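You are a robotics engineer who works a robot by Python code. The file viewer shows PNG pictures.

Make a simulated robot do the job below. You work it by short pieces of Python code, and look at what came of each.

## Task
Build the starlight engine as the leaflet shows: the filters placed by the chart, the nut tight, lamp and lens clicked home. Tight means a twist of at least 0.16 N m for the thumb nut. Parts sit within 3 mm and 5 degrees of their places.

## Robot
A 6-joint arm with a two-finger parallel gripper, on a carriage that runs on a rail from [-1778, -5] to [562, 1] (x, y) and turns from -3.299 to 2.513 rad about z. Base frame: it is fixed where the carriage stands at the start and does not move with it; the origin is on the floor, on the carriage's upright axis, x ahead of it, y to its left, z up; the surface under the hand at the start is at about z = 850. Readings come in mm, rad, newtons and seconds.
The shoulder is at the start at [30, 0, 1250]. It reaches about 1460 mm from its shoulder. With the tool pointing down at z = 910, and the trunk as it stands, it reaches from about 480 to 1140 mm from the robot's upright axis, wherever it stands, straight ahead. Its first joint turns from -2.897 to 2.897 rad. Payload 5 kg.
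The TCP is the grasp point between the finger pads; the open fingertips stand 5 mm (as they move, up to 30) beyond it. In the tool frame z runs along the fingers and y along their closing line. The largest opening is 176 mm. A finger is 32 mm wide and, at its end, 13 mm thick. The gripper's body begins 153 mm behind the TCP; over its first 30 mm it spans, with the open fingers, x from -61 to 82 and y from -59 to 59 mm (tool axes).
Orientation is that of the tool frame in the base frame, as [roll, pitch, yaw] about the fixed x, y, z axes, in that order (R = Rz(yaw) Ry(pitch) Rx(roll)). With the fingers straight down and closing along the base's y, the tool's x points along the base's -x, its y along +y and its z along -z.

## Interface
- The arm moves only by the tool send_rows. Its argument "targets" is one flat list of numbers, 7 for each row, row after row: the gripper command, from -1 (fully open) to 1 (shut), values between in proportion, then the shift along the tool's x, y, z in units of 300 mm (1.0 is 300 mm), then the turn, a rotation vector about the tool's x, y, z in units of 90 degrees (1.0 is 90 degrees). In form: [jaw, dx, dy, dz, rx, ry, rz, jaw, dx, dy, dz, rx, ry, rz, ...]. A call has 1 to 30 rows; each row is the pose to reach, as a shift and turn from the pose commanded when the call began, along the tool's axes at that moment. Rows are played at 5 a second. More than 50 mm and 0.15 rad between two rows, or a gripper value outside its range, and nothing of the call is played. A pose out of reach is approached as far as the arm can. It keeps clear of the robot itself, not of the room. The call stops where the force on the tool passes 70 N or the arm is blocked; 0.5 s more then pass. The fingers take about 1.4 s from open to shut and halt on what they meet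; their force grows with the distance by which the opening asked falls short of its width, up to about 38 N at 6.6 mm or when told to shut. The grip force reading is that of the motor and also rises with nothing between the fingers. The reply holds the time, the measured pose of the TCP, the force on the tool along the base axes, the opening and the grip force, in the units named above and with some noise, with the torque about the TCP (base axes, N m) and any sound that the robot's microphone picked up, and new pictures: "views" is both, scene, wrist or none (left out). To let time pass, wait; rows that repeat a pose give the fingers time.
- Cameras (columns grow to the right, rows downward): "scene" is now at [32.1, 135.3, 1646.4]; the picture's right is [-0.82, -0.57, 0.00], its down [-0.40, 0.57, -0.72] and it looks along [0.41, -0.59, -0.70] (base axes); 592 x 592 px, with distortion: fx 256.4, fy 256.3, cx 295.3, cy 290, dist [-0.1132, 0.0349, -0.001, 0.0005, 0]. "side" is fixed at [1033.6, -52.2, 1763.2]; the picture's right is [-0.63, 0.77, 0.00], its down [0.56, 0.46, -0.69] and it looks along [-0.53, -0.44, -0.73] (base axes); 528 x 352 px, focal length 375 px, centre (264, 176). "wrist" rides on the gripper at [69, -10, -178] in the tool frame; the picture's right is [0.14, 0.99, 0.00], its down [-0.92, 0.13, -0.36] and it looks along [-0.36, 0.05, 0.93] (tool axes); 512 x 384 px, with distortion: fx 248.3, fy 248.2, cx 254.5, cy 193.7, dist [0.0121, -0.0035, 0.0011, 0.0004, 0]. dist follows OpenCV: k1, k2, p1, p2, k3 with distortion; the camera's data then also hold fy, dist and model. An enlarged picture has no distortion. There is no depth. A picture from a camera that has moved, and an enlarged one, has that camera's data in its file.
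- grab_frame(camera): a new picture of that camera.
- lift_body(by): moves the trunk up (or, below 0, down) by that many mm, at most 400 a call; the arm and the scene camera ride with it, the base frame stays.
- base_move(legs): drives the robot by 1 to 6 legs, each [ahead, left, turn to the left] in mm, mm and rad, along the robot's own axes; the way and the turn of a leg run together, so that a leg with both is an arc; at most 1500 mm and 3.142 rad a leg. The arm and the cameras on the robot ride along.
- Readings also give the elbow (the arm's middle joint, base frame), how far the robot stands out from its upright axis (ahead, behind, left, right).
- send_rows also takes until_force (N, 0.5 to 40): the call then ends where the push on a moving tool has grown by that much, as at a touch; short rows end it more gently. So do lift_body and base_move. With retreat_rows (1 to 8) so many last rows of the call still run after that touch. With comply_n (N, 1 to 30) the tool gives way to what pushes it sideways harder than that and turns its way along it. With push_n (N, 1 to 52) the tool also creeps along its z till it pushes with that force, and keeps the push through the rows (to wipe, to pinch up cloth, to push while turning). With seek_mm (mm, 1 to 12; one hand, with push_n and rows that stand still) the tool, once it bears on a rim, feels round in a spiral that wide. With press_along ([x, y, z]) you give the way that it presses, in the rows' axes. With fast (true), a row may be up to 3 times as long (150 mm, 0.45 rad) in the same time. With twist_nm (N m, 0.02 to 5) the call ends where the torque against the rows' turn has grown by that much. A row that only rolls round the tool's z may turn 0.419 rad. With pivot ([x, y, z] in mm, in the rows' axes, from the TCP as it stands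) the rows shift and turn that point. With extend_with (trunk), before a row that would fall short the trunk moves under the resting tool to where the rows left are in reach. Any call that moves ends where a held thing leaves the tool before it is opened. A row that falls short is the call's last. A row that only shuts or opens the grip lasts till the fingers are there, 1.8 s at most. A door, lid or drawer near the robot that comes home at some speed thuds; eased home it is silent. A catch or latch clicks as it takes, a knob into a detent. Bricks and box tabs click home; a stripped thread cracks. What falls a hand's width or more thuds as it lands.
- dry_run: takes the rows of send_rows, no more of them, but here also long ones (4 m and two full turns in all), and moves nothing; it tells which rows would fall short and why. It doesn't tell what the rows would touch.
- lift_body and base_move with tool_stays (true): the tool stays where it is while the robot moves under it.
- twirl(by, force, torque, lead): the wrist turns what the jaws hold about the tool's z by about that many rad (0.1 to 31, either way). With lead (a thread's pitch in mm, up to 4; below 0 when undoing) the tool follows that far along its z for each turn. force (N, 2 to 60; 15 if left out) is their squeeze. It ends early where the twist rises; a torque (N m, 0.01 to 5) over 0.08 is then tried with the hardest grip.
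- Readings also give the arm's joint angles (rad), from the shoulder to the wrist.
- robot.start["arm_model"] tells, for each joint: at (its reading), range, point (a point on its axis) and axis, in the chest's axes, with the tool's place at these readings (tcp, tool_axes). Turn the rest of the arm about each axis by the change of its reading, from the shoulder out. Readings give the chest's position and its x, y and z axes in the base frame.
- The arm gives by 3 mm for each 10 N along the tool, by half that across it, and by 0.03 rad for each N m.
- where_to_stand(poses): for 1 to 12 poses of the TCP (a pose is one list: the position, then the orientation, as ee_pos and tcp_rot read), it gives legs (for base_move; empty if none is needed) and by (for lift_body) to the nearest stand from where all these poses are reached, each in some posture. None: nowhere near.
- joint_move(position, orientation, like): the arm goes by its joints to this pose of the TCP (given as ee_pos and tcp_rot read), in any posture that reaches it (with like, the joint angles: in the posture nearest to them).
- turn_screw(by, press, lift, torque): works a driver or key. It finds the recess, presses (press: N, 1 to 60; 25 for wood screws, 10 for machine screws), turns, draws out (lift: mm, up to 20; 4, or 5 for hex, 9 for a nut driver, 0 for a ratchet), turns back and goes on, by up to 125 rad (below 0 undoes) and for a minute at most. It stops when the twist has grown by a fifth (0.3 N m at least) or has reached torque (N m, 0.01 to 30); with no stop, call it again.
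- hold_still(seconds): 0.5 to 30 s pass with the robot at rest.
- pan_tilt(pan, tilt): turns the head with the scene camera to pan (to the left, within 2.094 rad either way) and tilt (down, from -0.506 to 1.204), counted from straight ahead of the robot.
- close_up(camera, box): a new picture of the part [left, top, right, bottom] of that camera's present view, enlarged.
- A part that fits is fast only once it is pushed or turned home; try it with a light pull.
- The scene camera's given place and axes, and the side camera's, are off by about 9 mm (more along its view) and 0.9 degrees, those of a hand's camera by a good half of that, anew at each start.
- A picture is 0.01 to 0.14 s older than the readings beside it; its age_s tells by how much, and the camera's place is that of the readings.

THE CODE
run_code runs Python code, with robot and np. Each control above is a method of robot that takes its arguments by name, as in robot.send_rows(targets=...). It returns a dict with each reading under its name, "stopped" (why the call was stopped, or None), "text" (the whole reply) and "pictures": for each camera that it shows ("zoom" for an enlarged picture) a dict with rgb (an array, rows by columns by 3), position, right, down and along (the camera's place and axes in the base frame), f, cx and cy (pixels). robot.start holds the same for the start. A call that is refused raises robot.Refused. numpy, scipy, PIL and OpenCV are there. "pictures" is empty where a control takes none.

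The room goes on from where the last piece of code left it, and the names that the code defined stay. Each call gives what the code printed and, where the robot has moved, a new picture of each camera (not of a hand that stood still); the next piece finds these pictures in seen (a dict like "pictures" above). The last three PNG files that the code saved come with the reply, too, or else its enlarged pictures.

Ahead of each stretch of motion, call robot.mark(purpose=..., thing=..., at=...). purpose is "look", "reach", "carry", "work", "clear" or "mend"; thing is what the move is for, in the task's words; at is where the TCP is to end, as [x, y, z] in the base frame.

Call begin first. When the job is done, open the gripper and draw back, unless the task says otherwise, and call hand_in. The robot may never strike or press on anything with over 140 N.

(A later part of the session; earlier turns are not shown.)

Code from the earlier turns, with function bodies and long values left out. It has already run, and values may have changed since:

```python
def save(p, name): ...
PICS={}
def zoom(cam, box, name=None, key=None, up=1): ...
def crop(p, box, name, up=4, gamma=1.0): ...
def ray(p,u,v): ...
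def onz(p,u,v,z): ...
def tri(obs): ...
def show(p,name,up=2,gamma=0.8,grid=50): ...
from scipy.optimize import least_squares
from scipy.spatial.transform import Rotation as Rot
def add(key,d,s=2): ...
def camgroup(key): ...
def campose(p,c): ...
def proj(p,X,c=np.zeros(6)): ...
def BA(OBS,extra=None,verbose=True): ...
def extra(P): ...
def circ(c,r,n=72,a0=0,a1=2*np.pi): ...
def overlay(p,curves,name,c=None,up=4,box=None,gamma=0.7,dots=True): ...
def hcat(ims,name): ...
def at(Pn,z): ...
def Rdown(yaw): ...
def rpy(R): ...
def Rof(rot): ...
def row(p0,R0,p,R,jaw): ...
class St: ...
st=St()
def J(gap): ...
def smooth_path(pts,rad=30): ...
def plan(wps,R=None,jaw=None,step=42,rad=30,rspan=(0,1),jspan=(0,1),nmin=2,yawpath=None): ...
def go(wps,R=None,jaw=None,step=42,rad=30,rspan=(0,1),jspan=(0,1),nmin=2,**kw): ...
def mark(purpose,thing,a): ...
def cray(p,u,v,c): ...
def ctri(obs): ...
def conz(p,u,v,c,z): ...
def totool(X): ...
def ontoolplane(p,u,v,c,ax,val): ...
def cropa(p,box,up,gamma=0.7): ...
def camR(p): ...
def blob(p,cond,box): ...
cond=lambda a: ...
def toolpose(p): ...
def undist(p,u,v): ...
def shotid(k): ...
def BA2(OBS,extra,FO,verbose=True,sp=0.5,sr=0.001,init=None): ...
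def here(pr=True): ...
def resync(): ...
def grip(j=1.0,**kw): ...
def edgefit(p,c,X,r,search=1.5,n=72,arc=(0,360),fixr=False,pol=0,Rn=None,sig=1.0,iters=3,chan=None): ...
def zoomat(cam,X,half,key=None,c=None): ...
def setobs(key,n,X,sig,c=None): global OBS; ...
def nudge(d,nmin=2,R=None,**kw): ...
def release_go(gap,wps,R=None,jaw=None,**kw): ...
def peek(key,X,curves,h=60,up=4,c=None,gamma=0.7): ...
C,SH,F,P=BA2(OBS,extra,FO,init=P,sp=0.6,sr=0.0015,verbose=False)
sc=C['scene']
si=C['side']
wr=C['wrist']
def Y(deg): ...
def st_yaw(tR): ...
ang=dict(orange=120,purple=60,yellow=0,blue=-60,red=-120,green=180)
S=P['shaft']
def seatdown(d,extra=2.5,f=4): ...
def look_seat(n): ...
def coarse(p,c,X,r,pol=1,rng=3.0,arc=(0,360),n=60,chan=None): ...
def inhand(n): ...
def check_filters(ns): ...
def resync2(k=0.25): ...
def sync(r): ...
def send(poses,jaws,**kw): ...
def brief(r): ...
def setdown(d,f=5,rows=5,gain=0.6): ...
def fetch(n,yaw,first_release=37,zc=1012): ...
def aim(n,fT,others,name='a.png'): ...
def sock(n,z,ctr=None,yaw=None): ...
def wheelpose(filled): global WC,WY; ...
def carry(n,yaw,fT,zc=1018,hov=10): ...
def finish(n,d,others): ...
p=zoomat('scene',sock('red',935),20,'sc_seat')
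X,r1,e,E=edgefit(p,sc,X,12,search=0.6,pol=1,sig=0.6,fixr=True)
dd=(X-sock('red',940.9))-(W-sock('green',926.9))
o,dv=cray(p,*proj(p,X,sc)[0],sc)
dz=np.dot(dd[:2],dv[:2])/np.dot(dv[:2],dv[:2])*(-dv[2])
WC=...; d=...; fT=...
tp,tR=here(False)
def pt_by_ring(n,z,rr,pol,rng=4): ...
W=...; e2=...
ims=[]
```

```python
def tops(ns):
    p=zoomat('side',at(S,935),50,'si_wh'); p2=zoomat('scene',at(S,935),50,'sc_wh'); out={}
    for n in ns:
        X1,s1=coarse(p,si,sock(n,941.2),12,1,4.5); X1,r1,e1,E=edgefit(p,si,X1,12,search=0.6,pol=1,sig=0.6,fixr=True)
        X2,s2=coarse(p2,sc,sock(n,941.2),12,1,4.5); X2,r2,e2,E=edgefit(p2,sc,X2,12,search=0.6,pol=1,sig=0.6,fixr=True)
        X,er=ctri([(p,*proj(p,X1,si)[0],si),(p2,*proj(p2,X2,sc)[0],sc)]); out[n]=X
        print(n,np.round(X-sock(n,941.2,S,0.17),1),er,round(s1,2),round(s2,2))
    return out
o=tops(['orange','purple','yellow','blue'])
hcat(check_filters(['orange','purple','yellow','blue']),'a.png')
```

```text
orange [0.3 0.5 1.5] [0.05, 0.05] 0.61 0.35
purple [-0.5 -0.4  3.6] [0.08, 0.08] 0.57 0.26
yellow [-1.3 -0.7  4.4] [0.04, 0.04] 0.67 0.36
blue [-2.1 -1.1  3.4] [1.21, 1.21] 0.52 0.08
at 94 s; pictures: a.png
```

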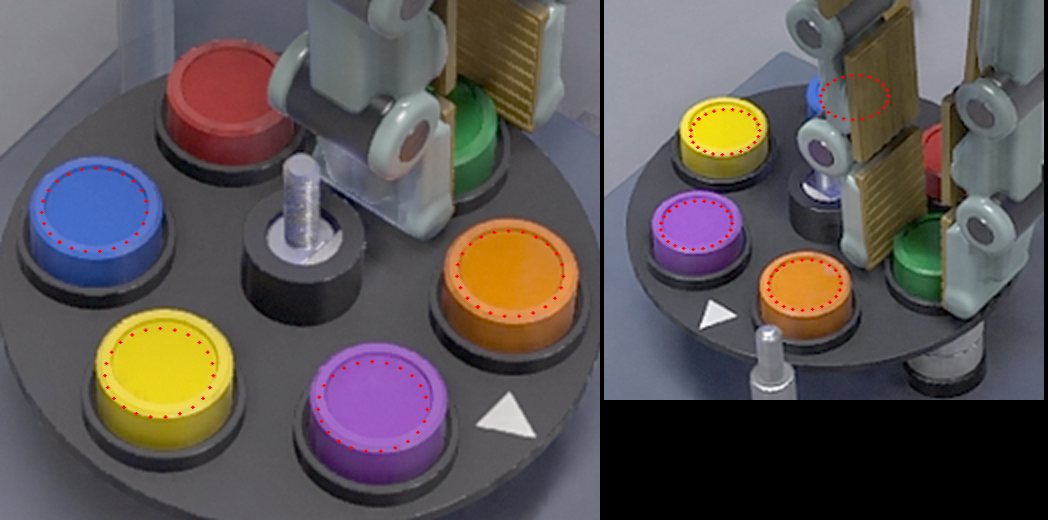

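```python
b=st.p.copy()
r=send([(b+[0.2,-0.2,1.5],st.R),(b+[0.5,-1.0,2.5],st.R),(b+[0.6,-1.6,2.6],st.R)],[st.jaw]*3)
o=tops(['orange','purple','yellow','blue'])
hcat(check_filters(['orange','purple','yellow','blue']),'a.png')
```

```text
t 95.4 pos [496.3, -443.3, 962.9] rot [-3.137, 0.001, 1.575] F [-2.6, -0.4, -0.3] mF None T [-0.04, 0.06, -0.04] gap 30.1 gf 18.0 stopped:  heard: None
orange [-0.2 -0.7  1.7] [0.03, 0.03] 0.68 0.35
purple [-1.   0.3  1.7] [0.03, 0.03] 0.64 0.25
yellow [-0.2  1.   1.7] [0.03, 0.03] 0.73 0.36
blue [-1.6 -1.4 -4.4] [0.53, 0.53] 0.6 0.16
at 95 s; pictures: scene, wrist, side, a.png
```

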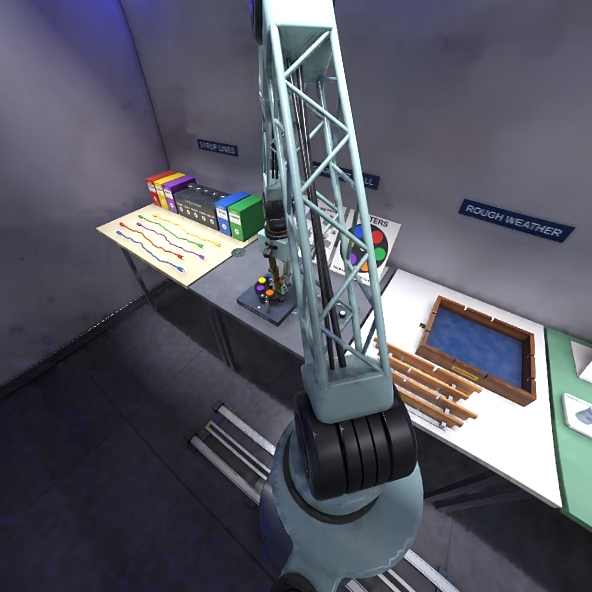

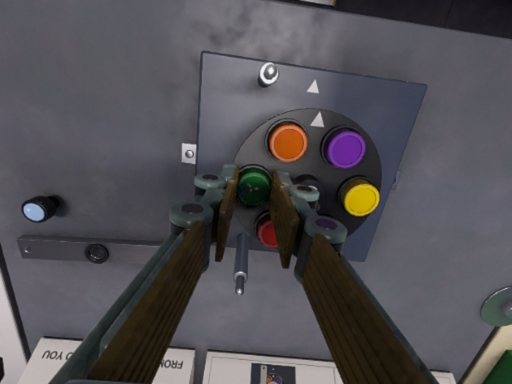

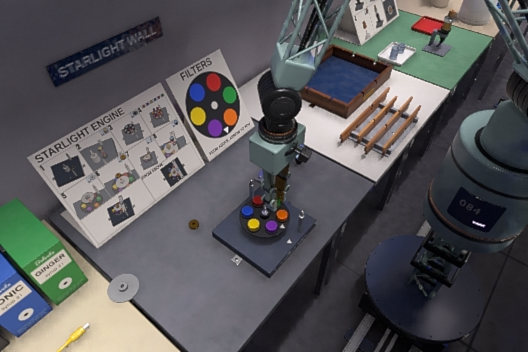

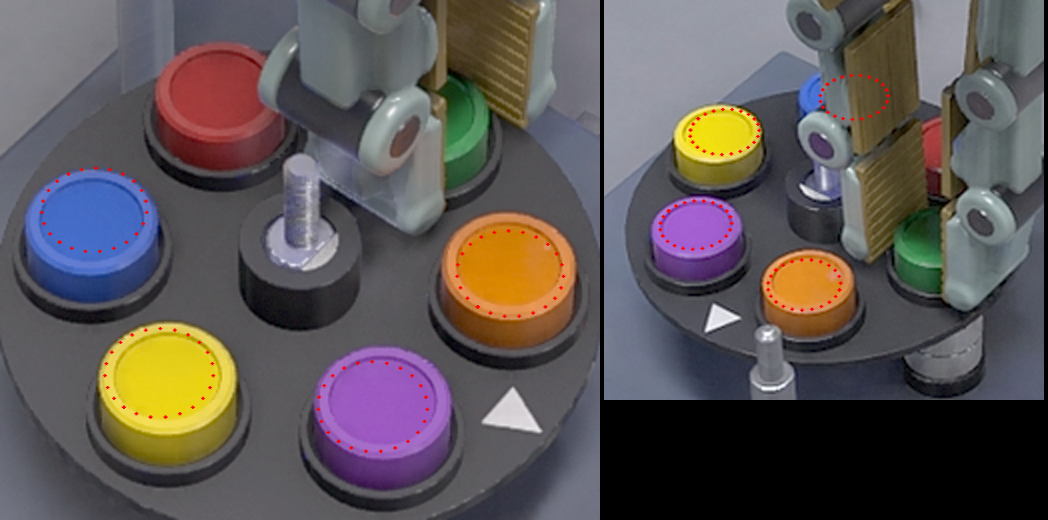

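```python
p=zoom('scene',[220,180,305,265],None,'sc_obs'); q=zoom('side',[0,140,160,330],None,'si_obs')
hcat([overlay(p,[],None,sc,1,box=(0,0,592,592)),overlay(q,[],None,si,2,box=(0,0,400,352))],'a.png')
```

```text
at 95 s; pictures: a.png
```

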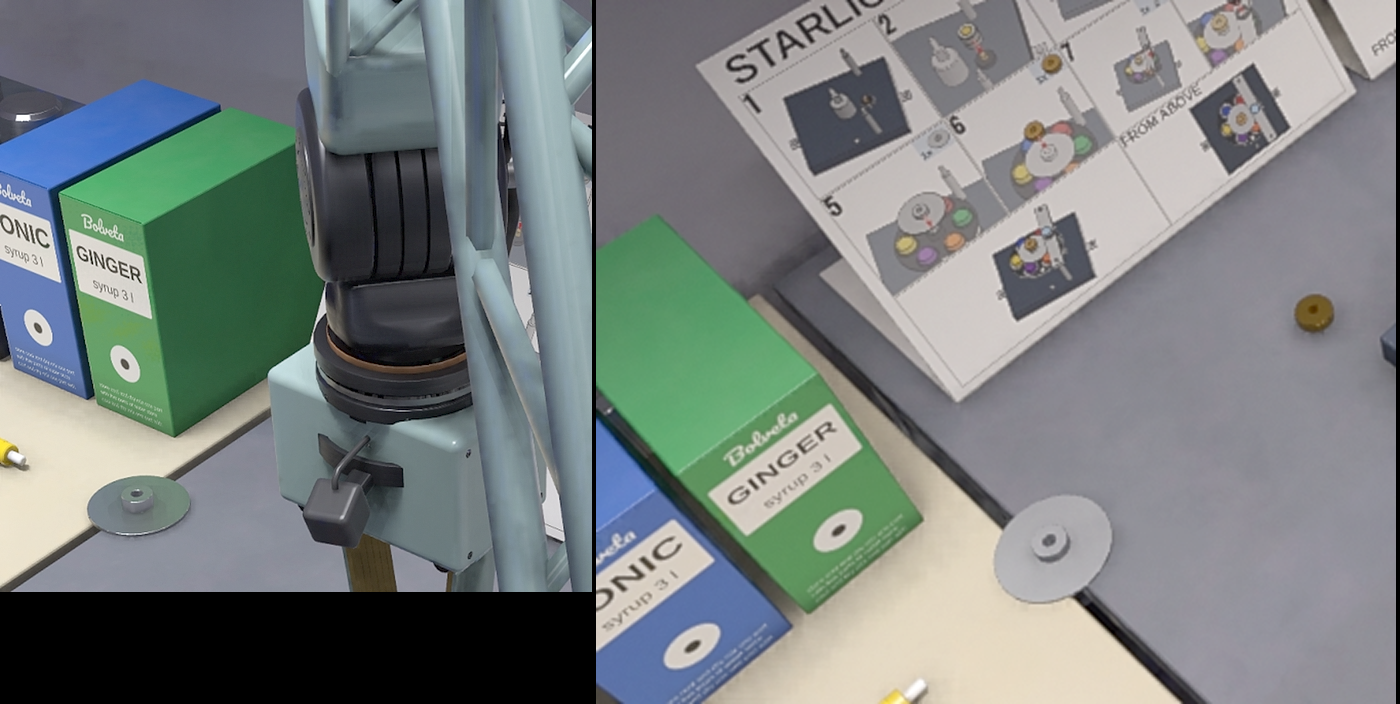

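```python
p=PICS['sc_obs']; q=PICS['si_obs']
print('box bottom',ctri([(p,176,436,sc),(q,(923-596)/2,519/2,si)]))
print('box top',ctri([(p,144,223,sc),(q,(819-596)/2,377/2,si)]))
print('leaflet bl',conz(q,(958-596)/2,401/2,si,852),'br',conz(q,(1356-596)/2,93/2,si,852))
print('leaflet tl',ctri([(robot.start['pictures']['scene'],*undist(robot.start['pictures']['scene'],274.5,187),sc),(q,(696-596)/2,64/2,si)]))
resync2(0)
for yw in [-90,-60,-30]:
    print(robot.dry_run(targets=[float(x) for x in row(st.p,st.R,at(P['cover'],1015),Y(yw),0)+row(st.p,st.R,at(P['cover'],885),Y(yw),0)])['text'])
```

```text
box bottom (array([ 952.60550045, -704.49388328,  851.02082369]), [0.28, 0.28])
box top (array([ 952.94082312, -702.66560902, 1037.94021413]), [1.09, 1.09])
leaflet bl [ 880.66341579 -768.30104664  852.        ] br [ 461.6335778  -767.67352461  852.        ]
leaflet tl (array([ 882.37507939, -908.76187765, 1117.97360761]), [2.55, 2.55])
every row is in reach
every row is in reach
every row is in reach
at 95 s; pictures: scene, wrist, side
```

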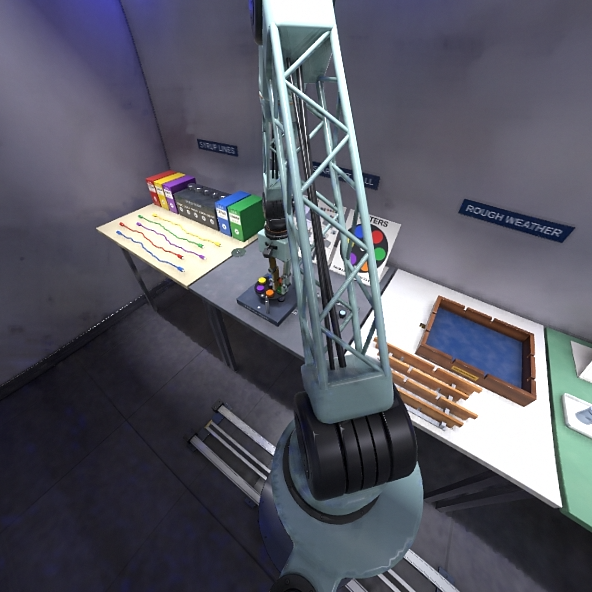

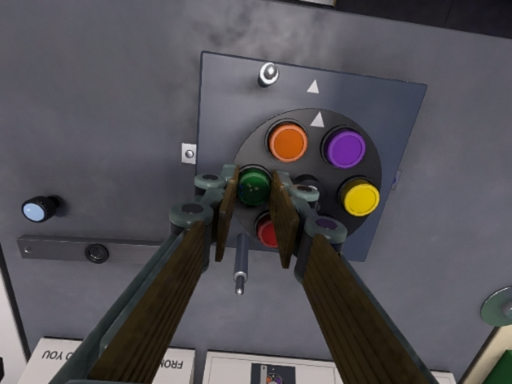

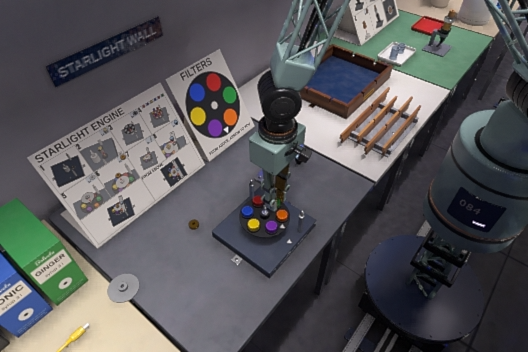

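```python
X=P['cover']; b=st.p.copy()
mark('clear','green filter',at(b,1000))
release_go(37,[at(b,1001)],step=30)
resync2(); b=st.p.copy()
mark('reach','cover disc',at(X,885.5))
r=go([at(b[:2]+[6,-2],1020),at(X[:2]+[-45,18],1012),at(X,950),at(X,915)],Y(-40),J(40),step=42,rad=50,rspan=(0.1,0.75))
tp,tR=here()
p=zoomat('wrist',at(X,860),46,'wr_c1')
H,s_=coarse(p,wr,X,4.7,1,4); H,r1,e1,E1=edgefit(p,wr,H,4.7,search=0.8); print('hole',H,r1,e1)
H2,r2,e2,E2=edgefit(p,wr,H,12,search=0.8); print('hub',H2,r2,e2)
D,r3,e3,E3=edgefit(p,wr,at(H,854.5),40,search=1.5,arc=[(75,205),(-62,-18)]); print('disc',D,r3,e3)
overlay(p,[E1,E2,E3],'a.png',wr,2,box=(40,0,472,384),gamma=0.7)
wheelpose(list(ang)); o=tops(list(ang)); hcat(check_filters(list(ang)),'b.png')
```

```text
t 96.9 pos [494.6, -442.7, 998.5] rot [-3.14, 0.002, 1.573] F [0.3, -0.3, -0.8] mF None T [0.07, 0.03, -0.02] gap 36.8 gf 0.2 stopped:  heard: None
t 100.4 pos [909.3, -615.1, 914.4] rot [3.134, -0.002, 2.446] F [-0.1, 0.6, 0.3] mF None T [-0.01, 0.03, -0.04] gap 39.6 gf 0.1 stopped:  heard: None
here [ 908.93 -614.32  916.46] tilt/yaw mrad [   6.    -0.7 -697.7]
hole [ 909.37358951 -615.00434674  864.13018204] 4.676561852525417 0.07660009926841445
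hub [ 909.61376542 -614.97508707  864.13018204] 11.795059984817867 0.08047265508922977
disc [ 909.4619866  -615.01278584  854.5       ] 39.544334263964 0.024141588228316697
wheel [ 541.48 -443.71    1.58] ['orange', 'purple', 'yellow', 'blue', 'red', 'green'] res 0.23
orange [-1.  -1.6  0.6] [0.42, 0.42] 0.54 0.15
purple [-1.1  0.3  1.7] [0.01, 0.01] 0.62 0.22
yellow [0.  1.2 2.2] [0.09, 0.09] 0.68 0.26
blue [1.4 1.1 1.5] [0.04, 0.04] 0.55 0.05
red [-2.3 -5.2 -3.2] [2.06, 2.06] 0.45 0.15
green [ 0.6 -1.8  1.1] [0.46, 0.46] 0.53 0.27
at 100 s; pictures: scene, wrist, side, a.png, b.png
```

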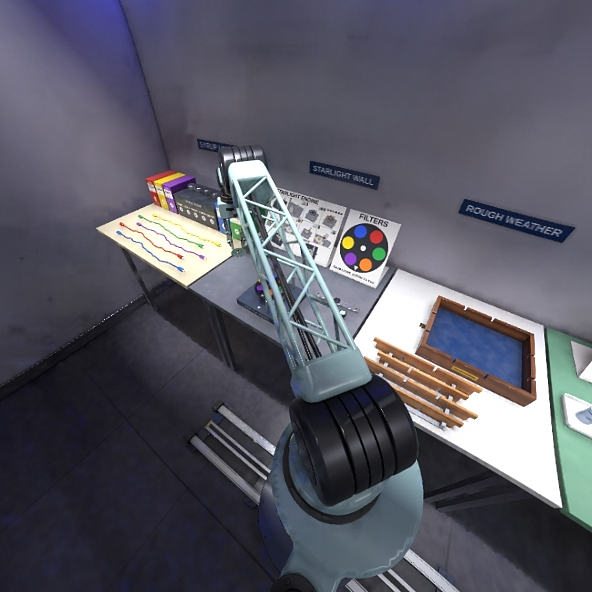

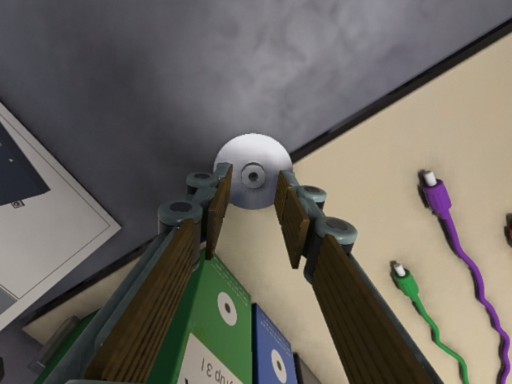

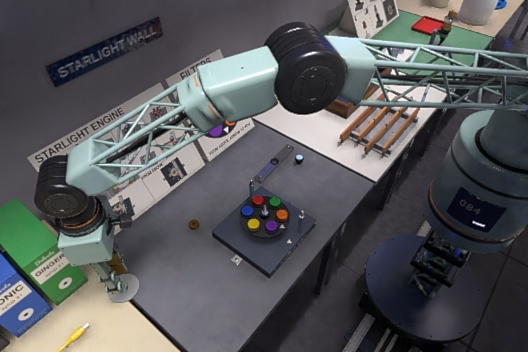

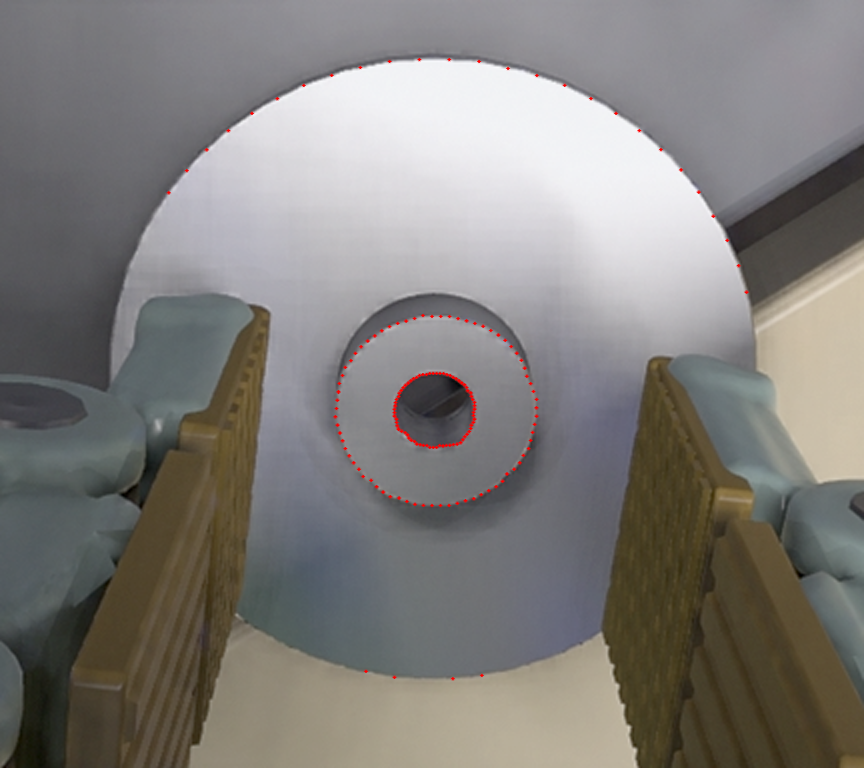

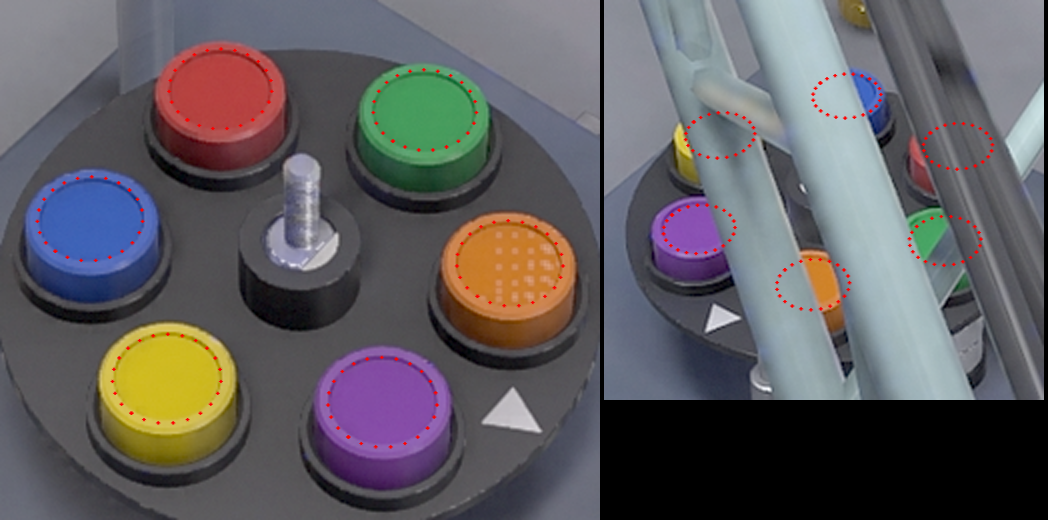

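```python
r=go([st.p+np.array([0.4,-0.5,-30.3])],None,J(35),step=14)
tp,tR=here()
r=grip(J(17))
tp,tR=here()
p=zoomat('wrist',at(X,860),44,'wr_c2'); yw=st_yaw(tR)
H,s_=coarse(p,wr,at(tp,864.1),4.7,1,3); H,r1,e1,E1=edgefit(p,wr,H,4.7,search=0.6,pol=1); print('hole',H,r1,e1)
H2,r2,e2,E2=edgefit(p,wr,H,11.8,search=0.6,arc=[(yw-50,yw+50),(yw+130,yw+230)]); print('hub',H2,r2,e2)
D,r3,e3,E3=edgefit(p,wr,at(H,854.5),39.5,search=1.2,arc=[(yw+105,yw+255),(yw-14,yw+14)]); print('disc',D,r3,e3)
covT=dict(hub=tR.T@(H2-tp),disc=tR.T@(D-tp)); print(covT)
a=overlay(p,[E1,E2,E3],None,wr,2,box=(40,0,472,384),gamma=0.7)
zoomat('side',at(X,865),30,'si_c2'); hcat([a,peek('si_c2',at(X,868),[],120,3,si)],'a.png')
```

```text
t 101.7 pos [911.0, -615.0, 885.3] rot [3.141, 0.007, 2.445] F [-0.3, 0.2, -0.6] mF None T [-0.04, 0.01, 0.0] gap 34.8 gf 0.1 stopped:  heard: None
here [ 909.54 -613.76  885.1 ] tilt/yaw mrad [   2.1   -4.8 -698.7]
t 102.9 pos [911.1, -615.0, 885.2] rot [3.141, 0.007, 2.445] F [-0.8, 0.3, -0.5] mF [0.0, 0.05, -0.04] T [0.02, 0.0, -0.03] gap 24.0 gf 36.6 stopped:  heard: None
here [ 909.56 -613.78  884.81] tilt/yaw mrad [   2.    -5.  -698.5]
hole [ 909.2430736  -613.64762183  864.1       ] 4.556079238682052 0.048083869452432364
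hub [ 909.48826974 -613.66865845  864.1       ] 11.78617764882524 0.10020762600715881
disc [ 909.33102285 -613.65434179  854.5       ] 39.22324600614143 0.043257567201800365
{'hub': array([ 0.2067597 , -0.03179284, 20.70578504]), 'disc': array([ 0.37380714, -0.15530581, 30.30483558])}
si_c2 origin 141 52 up 3
at 103 s; pictures: scene, wrist, side, a.png
```

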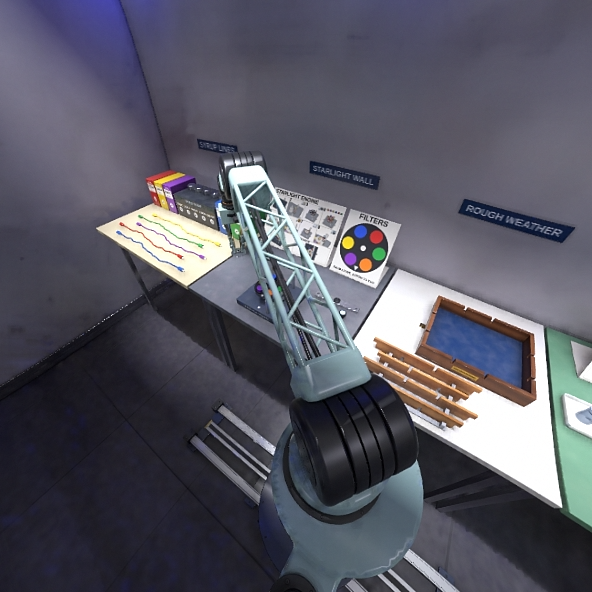

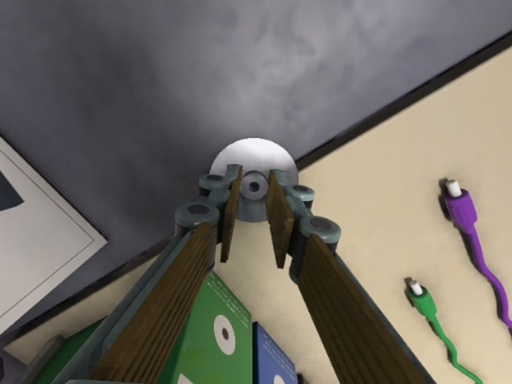

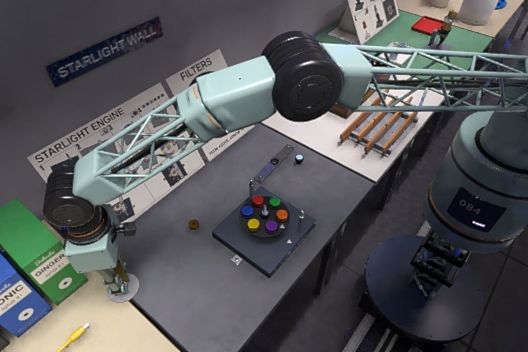

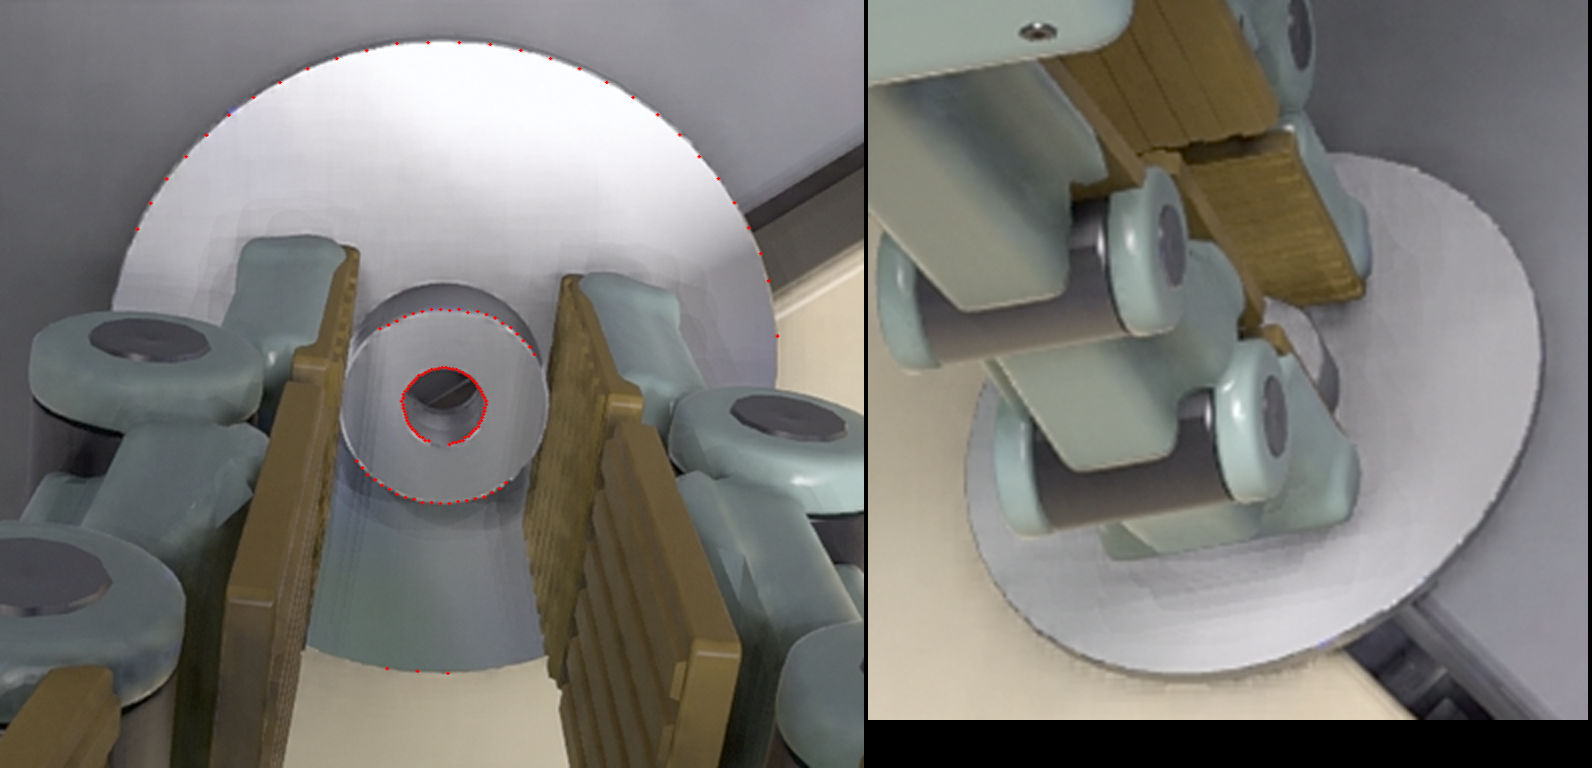

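```python
resync2(0.2); b=st.p.copy(); S=P['shaft']
mark('carry','cover disc',at(S,977))
r=go([at(b,940),at(b[:2]+[-50,22],1030),at(S[:2]+[0.3,0.3],1034),at(S[:2]+[0.3,0.3],1011)],Y(-40),step=38,rad=40)
def posts_peek(name='a.png',extra_ims=[]):
    ims=[]
    for n in ['postA','postB']:
        zoomat('wrist',at(P[n],965),15,'wr_pp_'+n); ims.append(peek('wr_pp_'+n,P[n],[],56,4))
    hcat(ims+extra_ims,name)
tp,tR=here(); yw=st_yaw(tR)
p=zoomat('wrist',tp+tR@covT['hub'],15,'wr_c3')
Hz=tp+tR@(covT['hub']+[0,0,1.5])
H,r1,e1,E1=edgefit(p,wr,Hz,4.6,search=0.6,pol=1); print('hole',H,r1,e1)
H2,r2,e2,E2=edgefit(p,wr,H,11.8,search=0.5,arc=[(yw-50,yw+50),(yw+130,yw+230)]); print('hub',H2,r2,e2)
posts_peek('a.png',[overlay(p,[E1,E2],None,wr,2,box=(144,80,368,304))])
```

```text
t 106.5 pos [541.5, -443.2, 1011.0] rot [-3.141, -0.002, 2.444] F [0.0, -1.2, -0.4] mF None T [0.01, 0.0, 0.0] gap 24.0 gf 36.7 stopped:  heard: None
here [ 540.31 -441.57 1011.04] tilt/yaw mrad [ 5.000e-01  2.200e+00 -6.981e+02]
hole [ 540.45812252 -441.8213172   988.83753509] 4.831389297617711 0.017144015206051567
hub [ 540.47326986 -441.84048976  988.83753509] 11.694634670255663 0.04178223323108728
wr_pp_postA origin 186 147 up 4
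wr_pp_postB origin 209 133 up 4
at 107 s; pictures: scene, wrist, side, a.png
```

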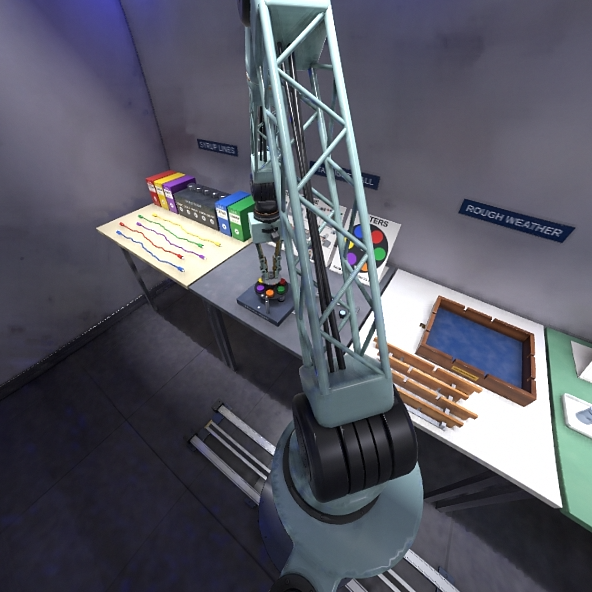

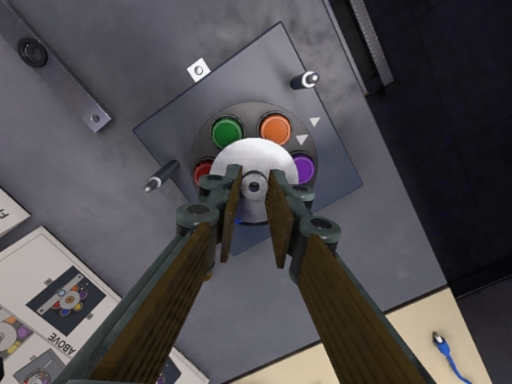

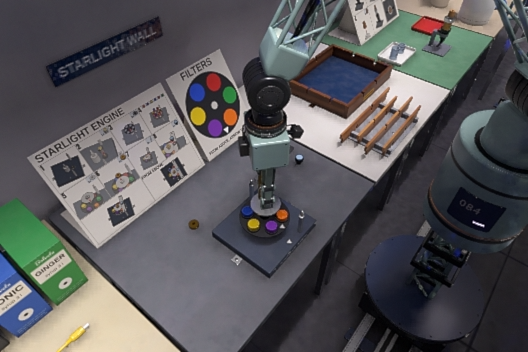

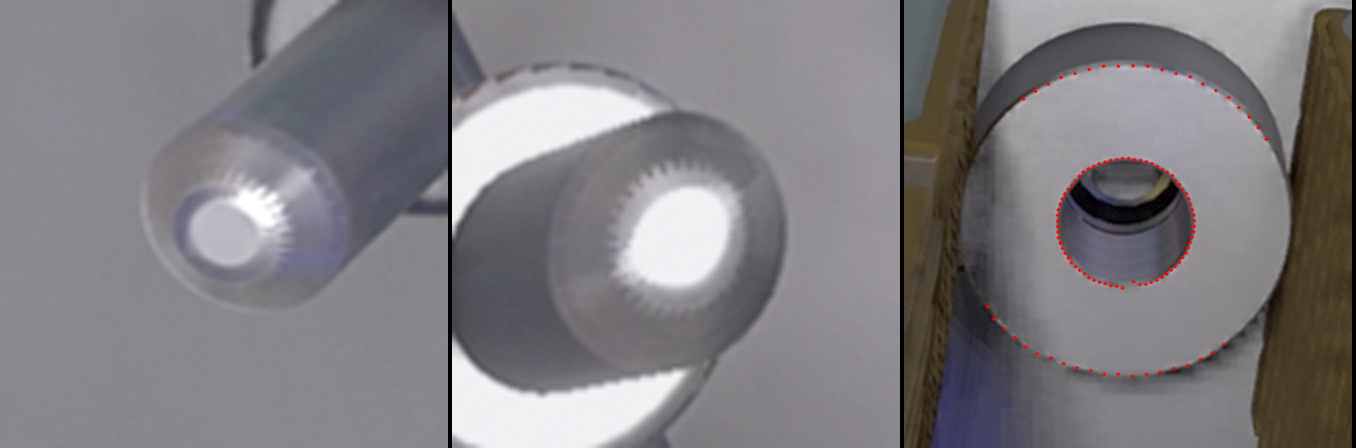

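```python
def locate(obs,verbose=True):
    """shift and small turn of the base that explains where its known points are seen"""
    c0=P['shaft']
    def tf(x,X): return c0+Rot.from_rotvec(x[3:]).as_matrix()@(np.array(X)-c0)+x[:3]
    def res(x): return np.r_[np.concatenate([(proj(PICS[k],tf(x,X),wr)[0]-[u,v])/sg for k,X,u,v,sg in obs]),x[:3]/1.2,x[3:]/0.002]
    s=least_squares(res,np.zeros(6))
    if verbose: print('base shift',np.round(s.x[:3],2),np.round(s.x[3:]*1000,1),'res',np.round(s.fun[:2*len(obs)],1))
    return lambda X: tf(s.x,X)
def pobs(n,x,y,org,up=4): return ('wr_pp_'+n,P[n],org[0]+x/up,org[1]+y/up,1.0)
tf=locate([pobs('postA',223,234,(186,147)),pobs('postB',234,235,(209,133))])
print('shaft by posts',tf(S))
T,r3,e3,E3=edgefit(PICS['wr_c3'],wr,tf(S),3.0,search=0.7,arc=(yw-50,yw+50),fixr=True,n=160); print('tip',T,e3)
Hb=H+tR@np.array([0,0,12.3]); print('hole bottom',Hb,'to go',tf(S)-Hb,T-Hb)
overlay(PICS['wr_c3'],[E3,circ(tf(S),4,30),circ(Hb,4.5,40)],'a.png',wr,6,box=(205,125,305,225));
```

```text
base shift [ 0.28 -0.07  0.34] [ 0.   0.  -0.9] res [ 0.1  0.1 -0.1 -0.1]
shaft by posts [ 542.37672573 -442.9110968   969.32305226]
tip [ 542.1851577  -443.50744362  969.32305226] 0.060517843732583516
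hole bottom [ 540.43461285 -441.80664906  976.53756631] to go [ 1.94211288 -1.10444775 -7.21451405] [ 1.75054485 -1.70079457 -7.21451405]
at 107 s; pictures: a.png
```

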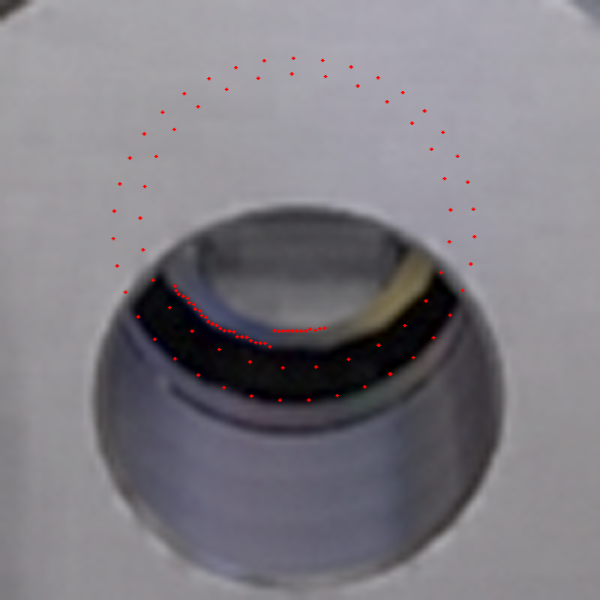

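```python
r=nudge([1.8,-1.05,-4.7],nmin=2)
tp,tR=here(); yw=st_yaw(tR)
p=zoomat('wrist',tp+tR@covT['hub'],15,'wr_c4')
Hz=tp+tR@(covT['hub']+[0,0,1.5])
H,r1,e1,E1=edgefit(p,wr,Hz,4.8,search=0.6,pol=1); Hb=H+tR@np.array([0,0,12.3]); print('hole bottom',Hb)
posts_peek('a.png',[overlay(p,[circ(at(Hb,968.3),4,30)],None,wr,5,box=(211,147,301,237))])
```

```text
t 107.3 pos [543.4, -444.0, 1006.0] rot [-3.14, -0.001, 2.444] F [0.1, -0.4, -0.8] mF None T [0.04, 0.01, -0.03] gap 24.0 gf 36.8 stopped:  heard: None
here [ 543.58 -442.71 1006.38] tilt/yaw mrad [-2.000e-01  1.900e+00 -6.965e+02]
hole bottom [ 543.70980749 -442.97993627  971.87058758]
wr_pp_postA origin 185 147 up 4
wr_pp_postB origin 210 131 up 4
at 107 s; pictures: scene, wrist, side, a.png
```

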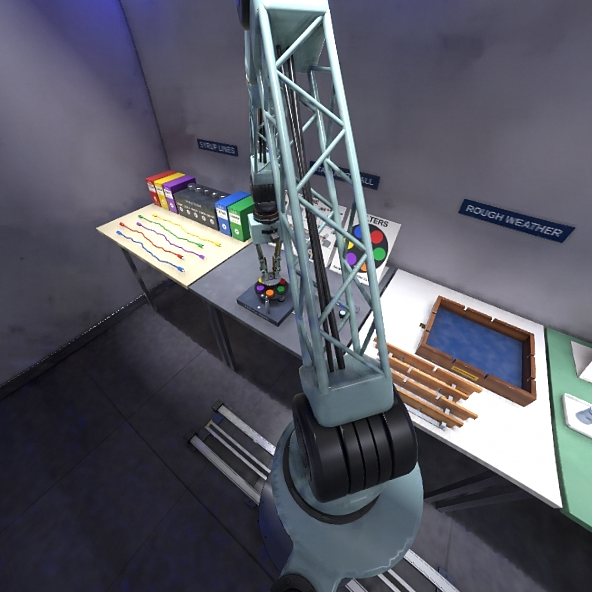

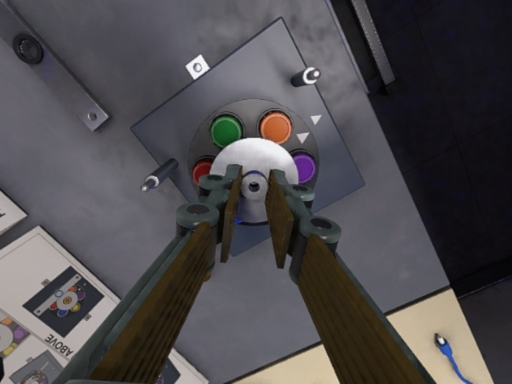

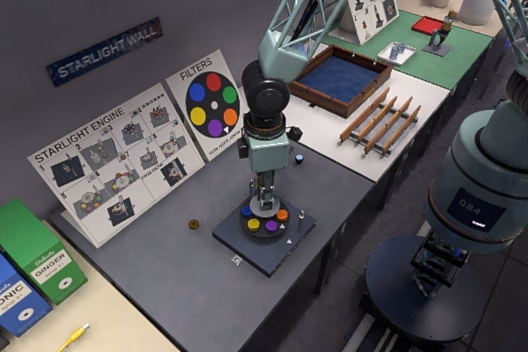

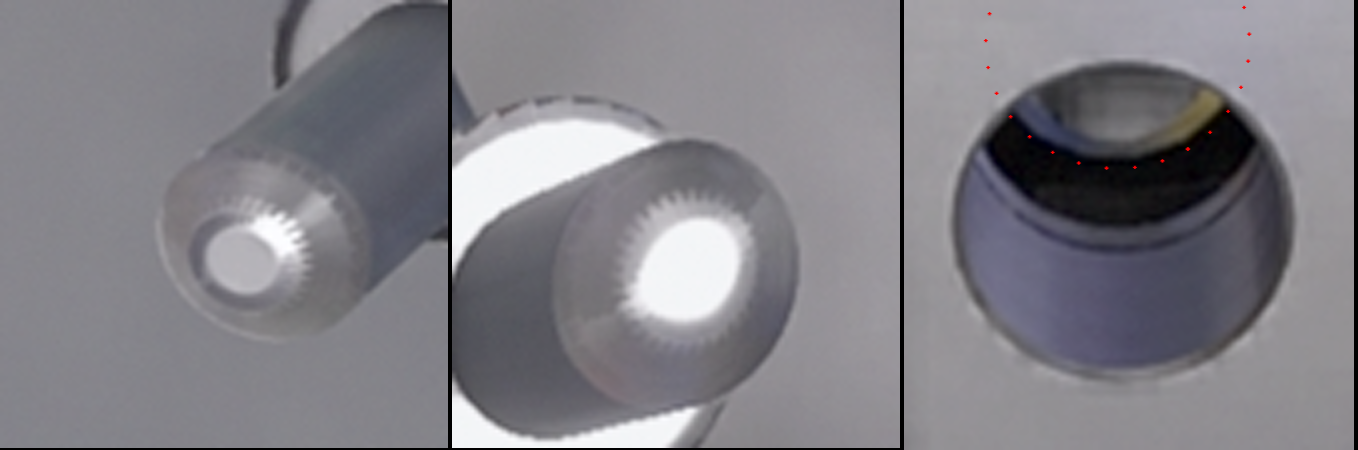

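```python
r=send([(st.p+np.array([-0.1,0.1,0]),st.R)]*12,[st.jaw]*12,push_n=4)
tp,tR=here()
p=zoomat('wrist',tp+tR@covT['hub'],44,'wr_c5'); a=overlay(p,[],None,wr,1,box=(40,0,472,384),gamma=0.7)
zoomat('side',at(S,945),30,'si_c5'); zoomat('scene',at(S,945),30,'sc_c5')
cv_=[circ(at(S,946),40,60)]
hcat([a,peek('si_c5',at(S,945),cv_,100,2,si),peek('sc_c5',at(S,945),cv_,100,2,sc)],'a.png')
```

```text
t 109.9 pos [543.1, -443.9, 991.6] rot [-3.141, 0.0, 2.445] F [0.7, -0.6, -0.9] mF [0.0, 0.03, -0.62] T [0.02, 0.04, 0.01] gap 24.0 gf 36.7 stopped:  heard: None
here [ 543.61 -442.22  991.17] tilt/yaw mrad [  -1.4    0.7 -699.1]
si_c5 origin 164 76 up 2
sc_c5 origin 198 196 up 2
at 110 s; pictures: scene, wrist, side, a.png
```

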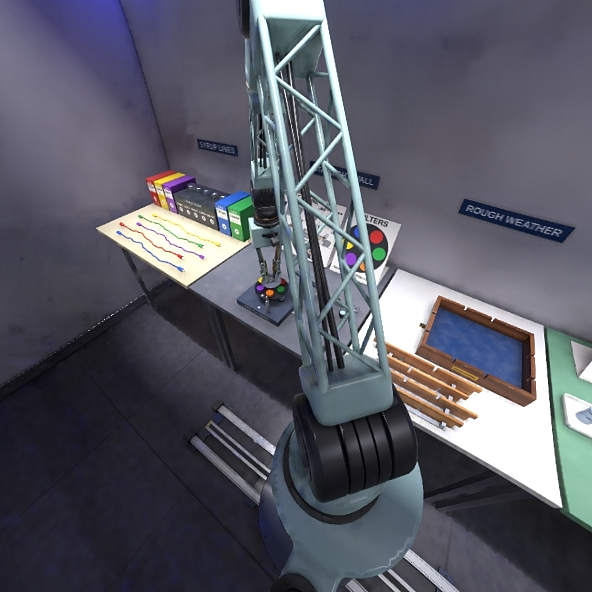

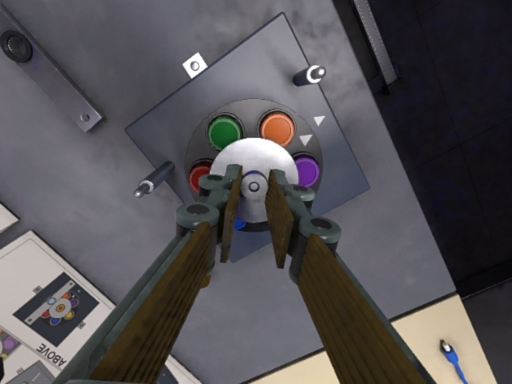

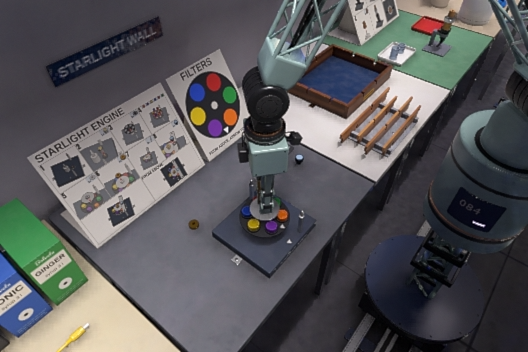

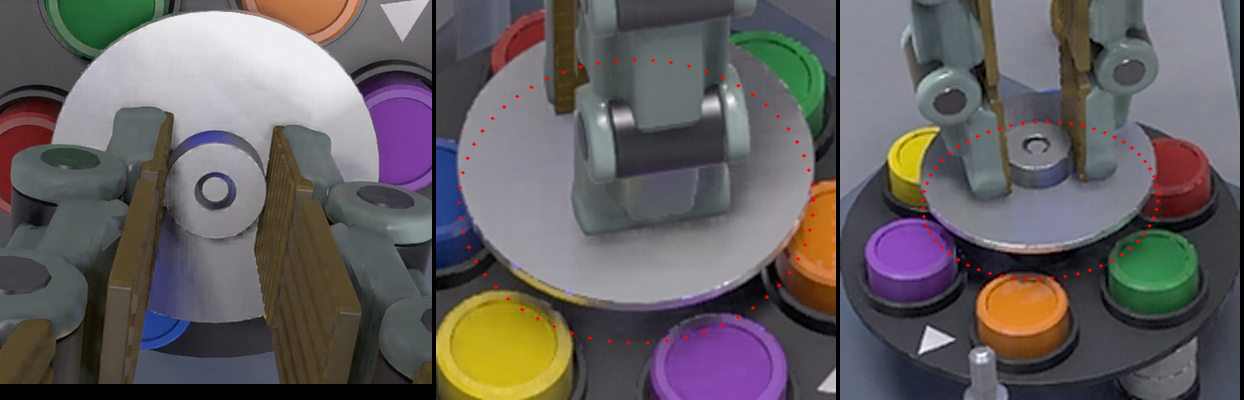

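```python
b=st.p.copy()
r=send([(b+[0,0,-dz],st.R) for dz in [4,8,11,12,12,12,12]],[st.jaw]*7,push_n=4)
tp,tR=here()
p=zoomat('wrist',tp+tR@covT['hub'],44,'wr_c6'); a=overlay(p,[],None,wr,1,box=(40,0,472,384),gamma=0.7)
zoomat('side',at(S,945),30,'si_c5'); zoomat('scene',at(S,945),30,'sc_c5')
hcat([a,peek('si_c5',at(S,945),cv_,100,2,si),peek('sc_c5',at(S,945),cv_,100,2,sc)],'a.png')
```

```text
t 111.5 pos [543.0, -444.0, 977.2] rot [-3.141, 0.0, 2.445] F [0.4, -0.8, 2.8] mF [-0.28, 0.1, 5.57] T [0.04, -0.01, -0.05] gap 24.0 gf 36.9 stopped:  heard: None
here [ 542.43 -441.95  977.78] tilt/yaw mrad [ 1.000e+00  1.000e-01 -6.971e+02]
si_c5 origin 164 76 up 2
sc_c5 origin 198 196 up 2
at 112 s; pictures: scene, wrist, side, a.png
```

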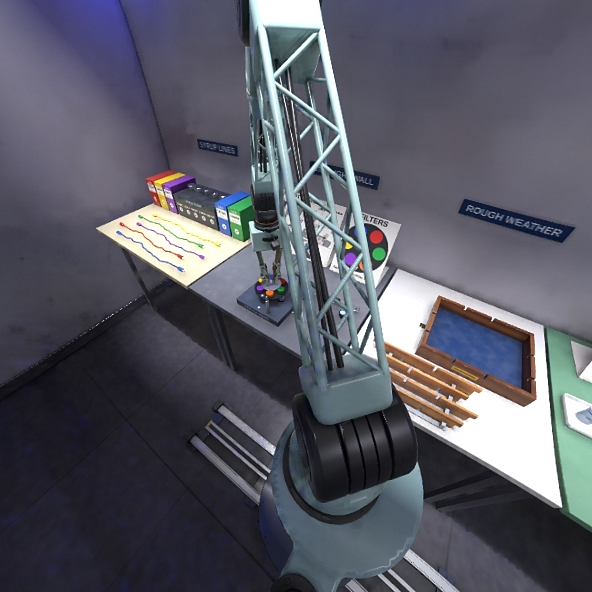

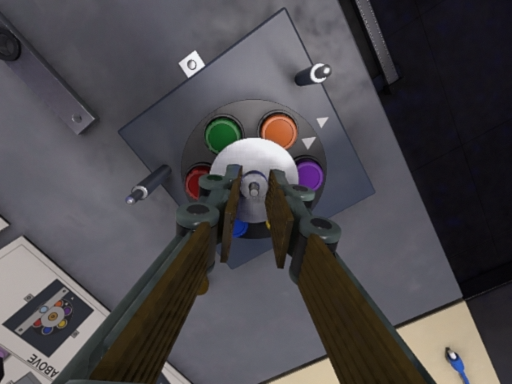

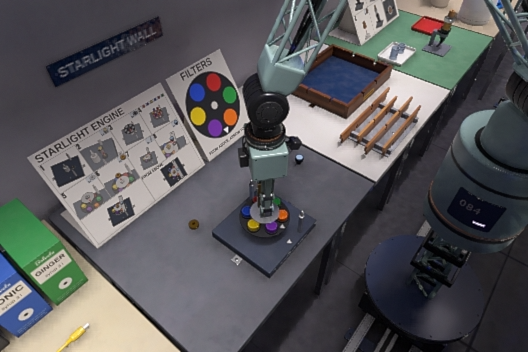

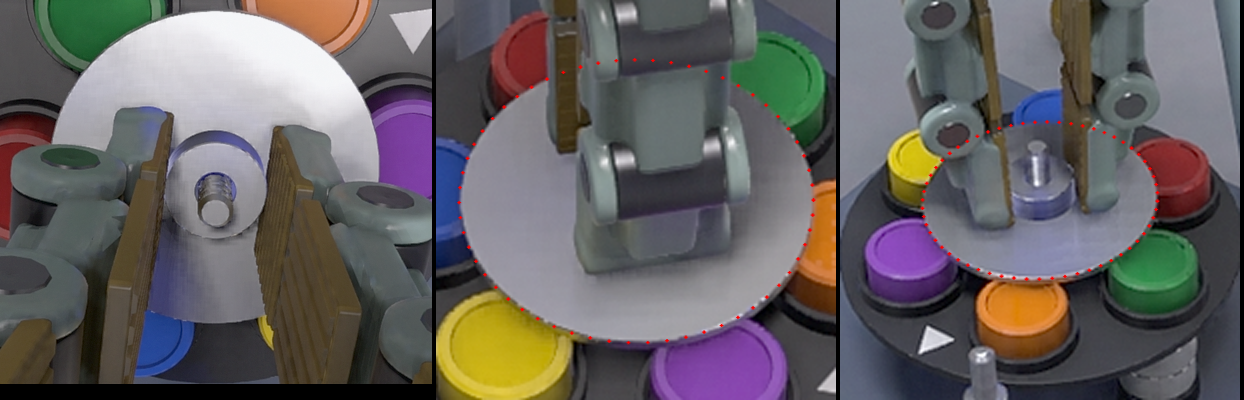

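```python
p=zoomat('wrist',at(S,963),12,'wr_thread')
X=P['nut']; resync2(0); st.p[2]-=0.9; b=st.p.copy()
mark('clear','cover disc',at(b,1010))
release_go(33,[at(b,1010)],step=24)
resync2(); b=st.p.copy()
mark('reach','thumb nut',at(X,887))
r=go([at(b[:2]+[15,-22],1020),at(X[:2]+[-12,16],1008),at(X,950),at(X,912)],Y(30),J(42),step=40,rad=45,rspan=(0.05,0.85))
tp,tR=here(); yw=st_yaw(tR)
p=zoomat('wrist',at(X,860),20,'wr_n1')
H,s_=coarse(p,wr,X,14.5,1,3); print(H,s_)
a=overlay(p,[],None,wr,2,box=(76,12,436,372),gamma=0.6)
hcat([a,overlay(PICS['wr_thread'],[],None,wr,3,box=(176,72,336,312),gamma=0.7)],'a.png')
```

```text
t 113.2 pos [543.5, -445.1, 1010.2] rot [-3.141, 0.002, 2.445] F [0.8, -1.0, -0.8] mF None T [0.06, 0.05, -0.02] gap 32.9 gf 0.2 stopped:  heard: None
t 116.7 pos [659.3, -613.3, 911.5] rot [3.137, 0.001, -2.621] F [0.1, 0.2, -0.3] mF None T [0.01, 0.0, 0.02] gap 41.8 gf 0.1 stopped:  heard: None
here [ 658.48 -611.73  912.28] tilt/yaw mrad [ 2.600e+00 -2.000e-01  5.206e+02]
[ 655.93675703 -616.01593839  865.93809503] -0.06098499764425707
at 117 s; pictures: scene, wrist, side, a.png
```

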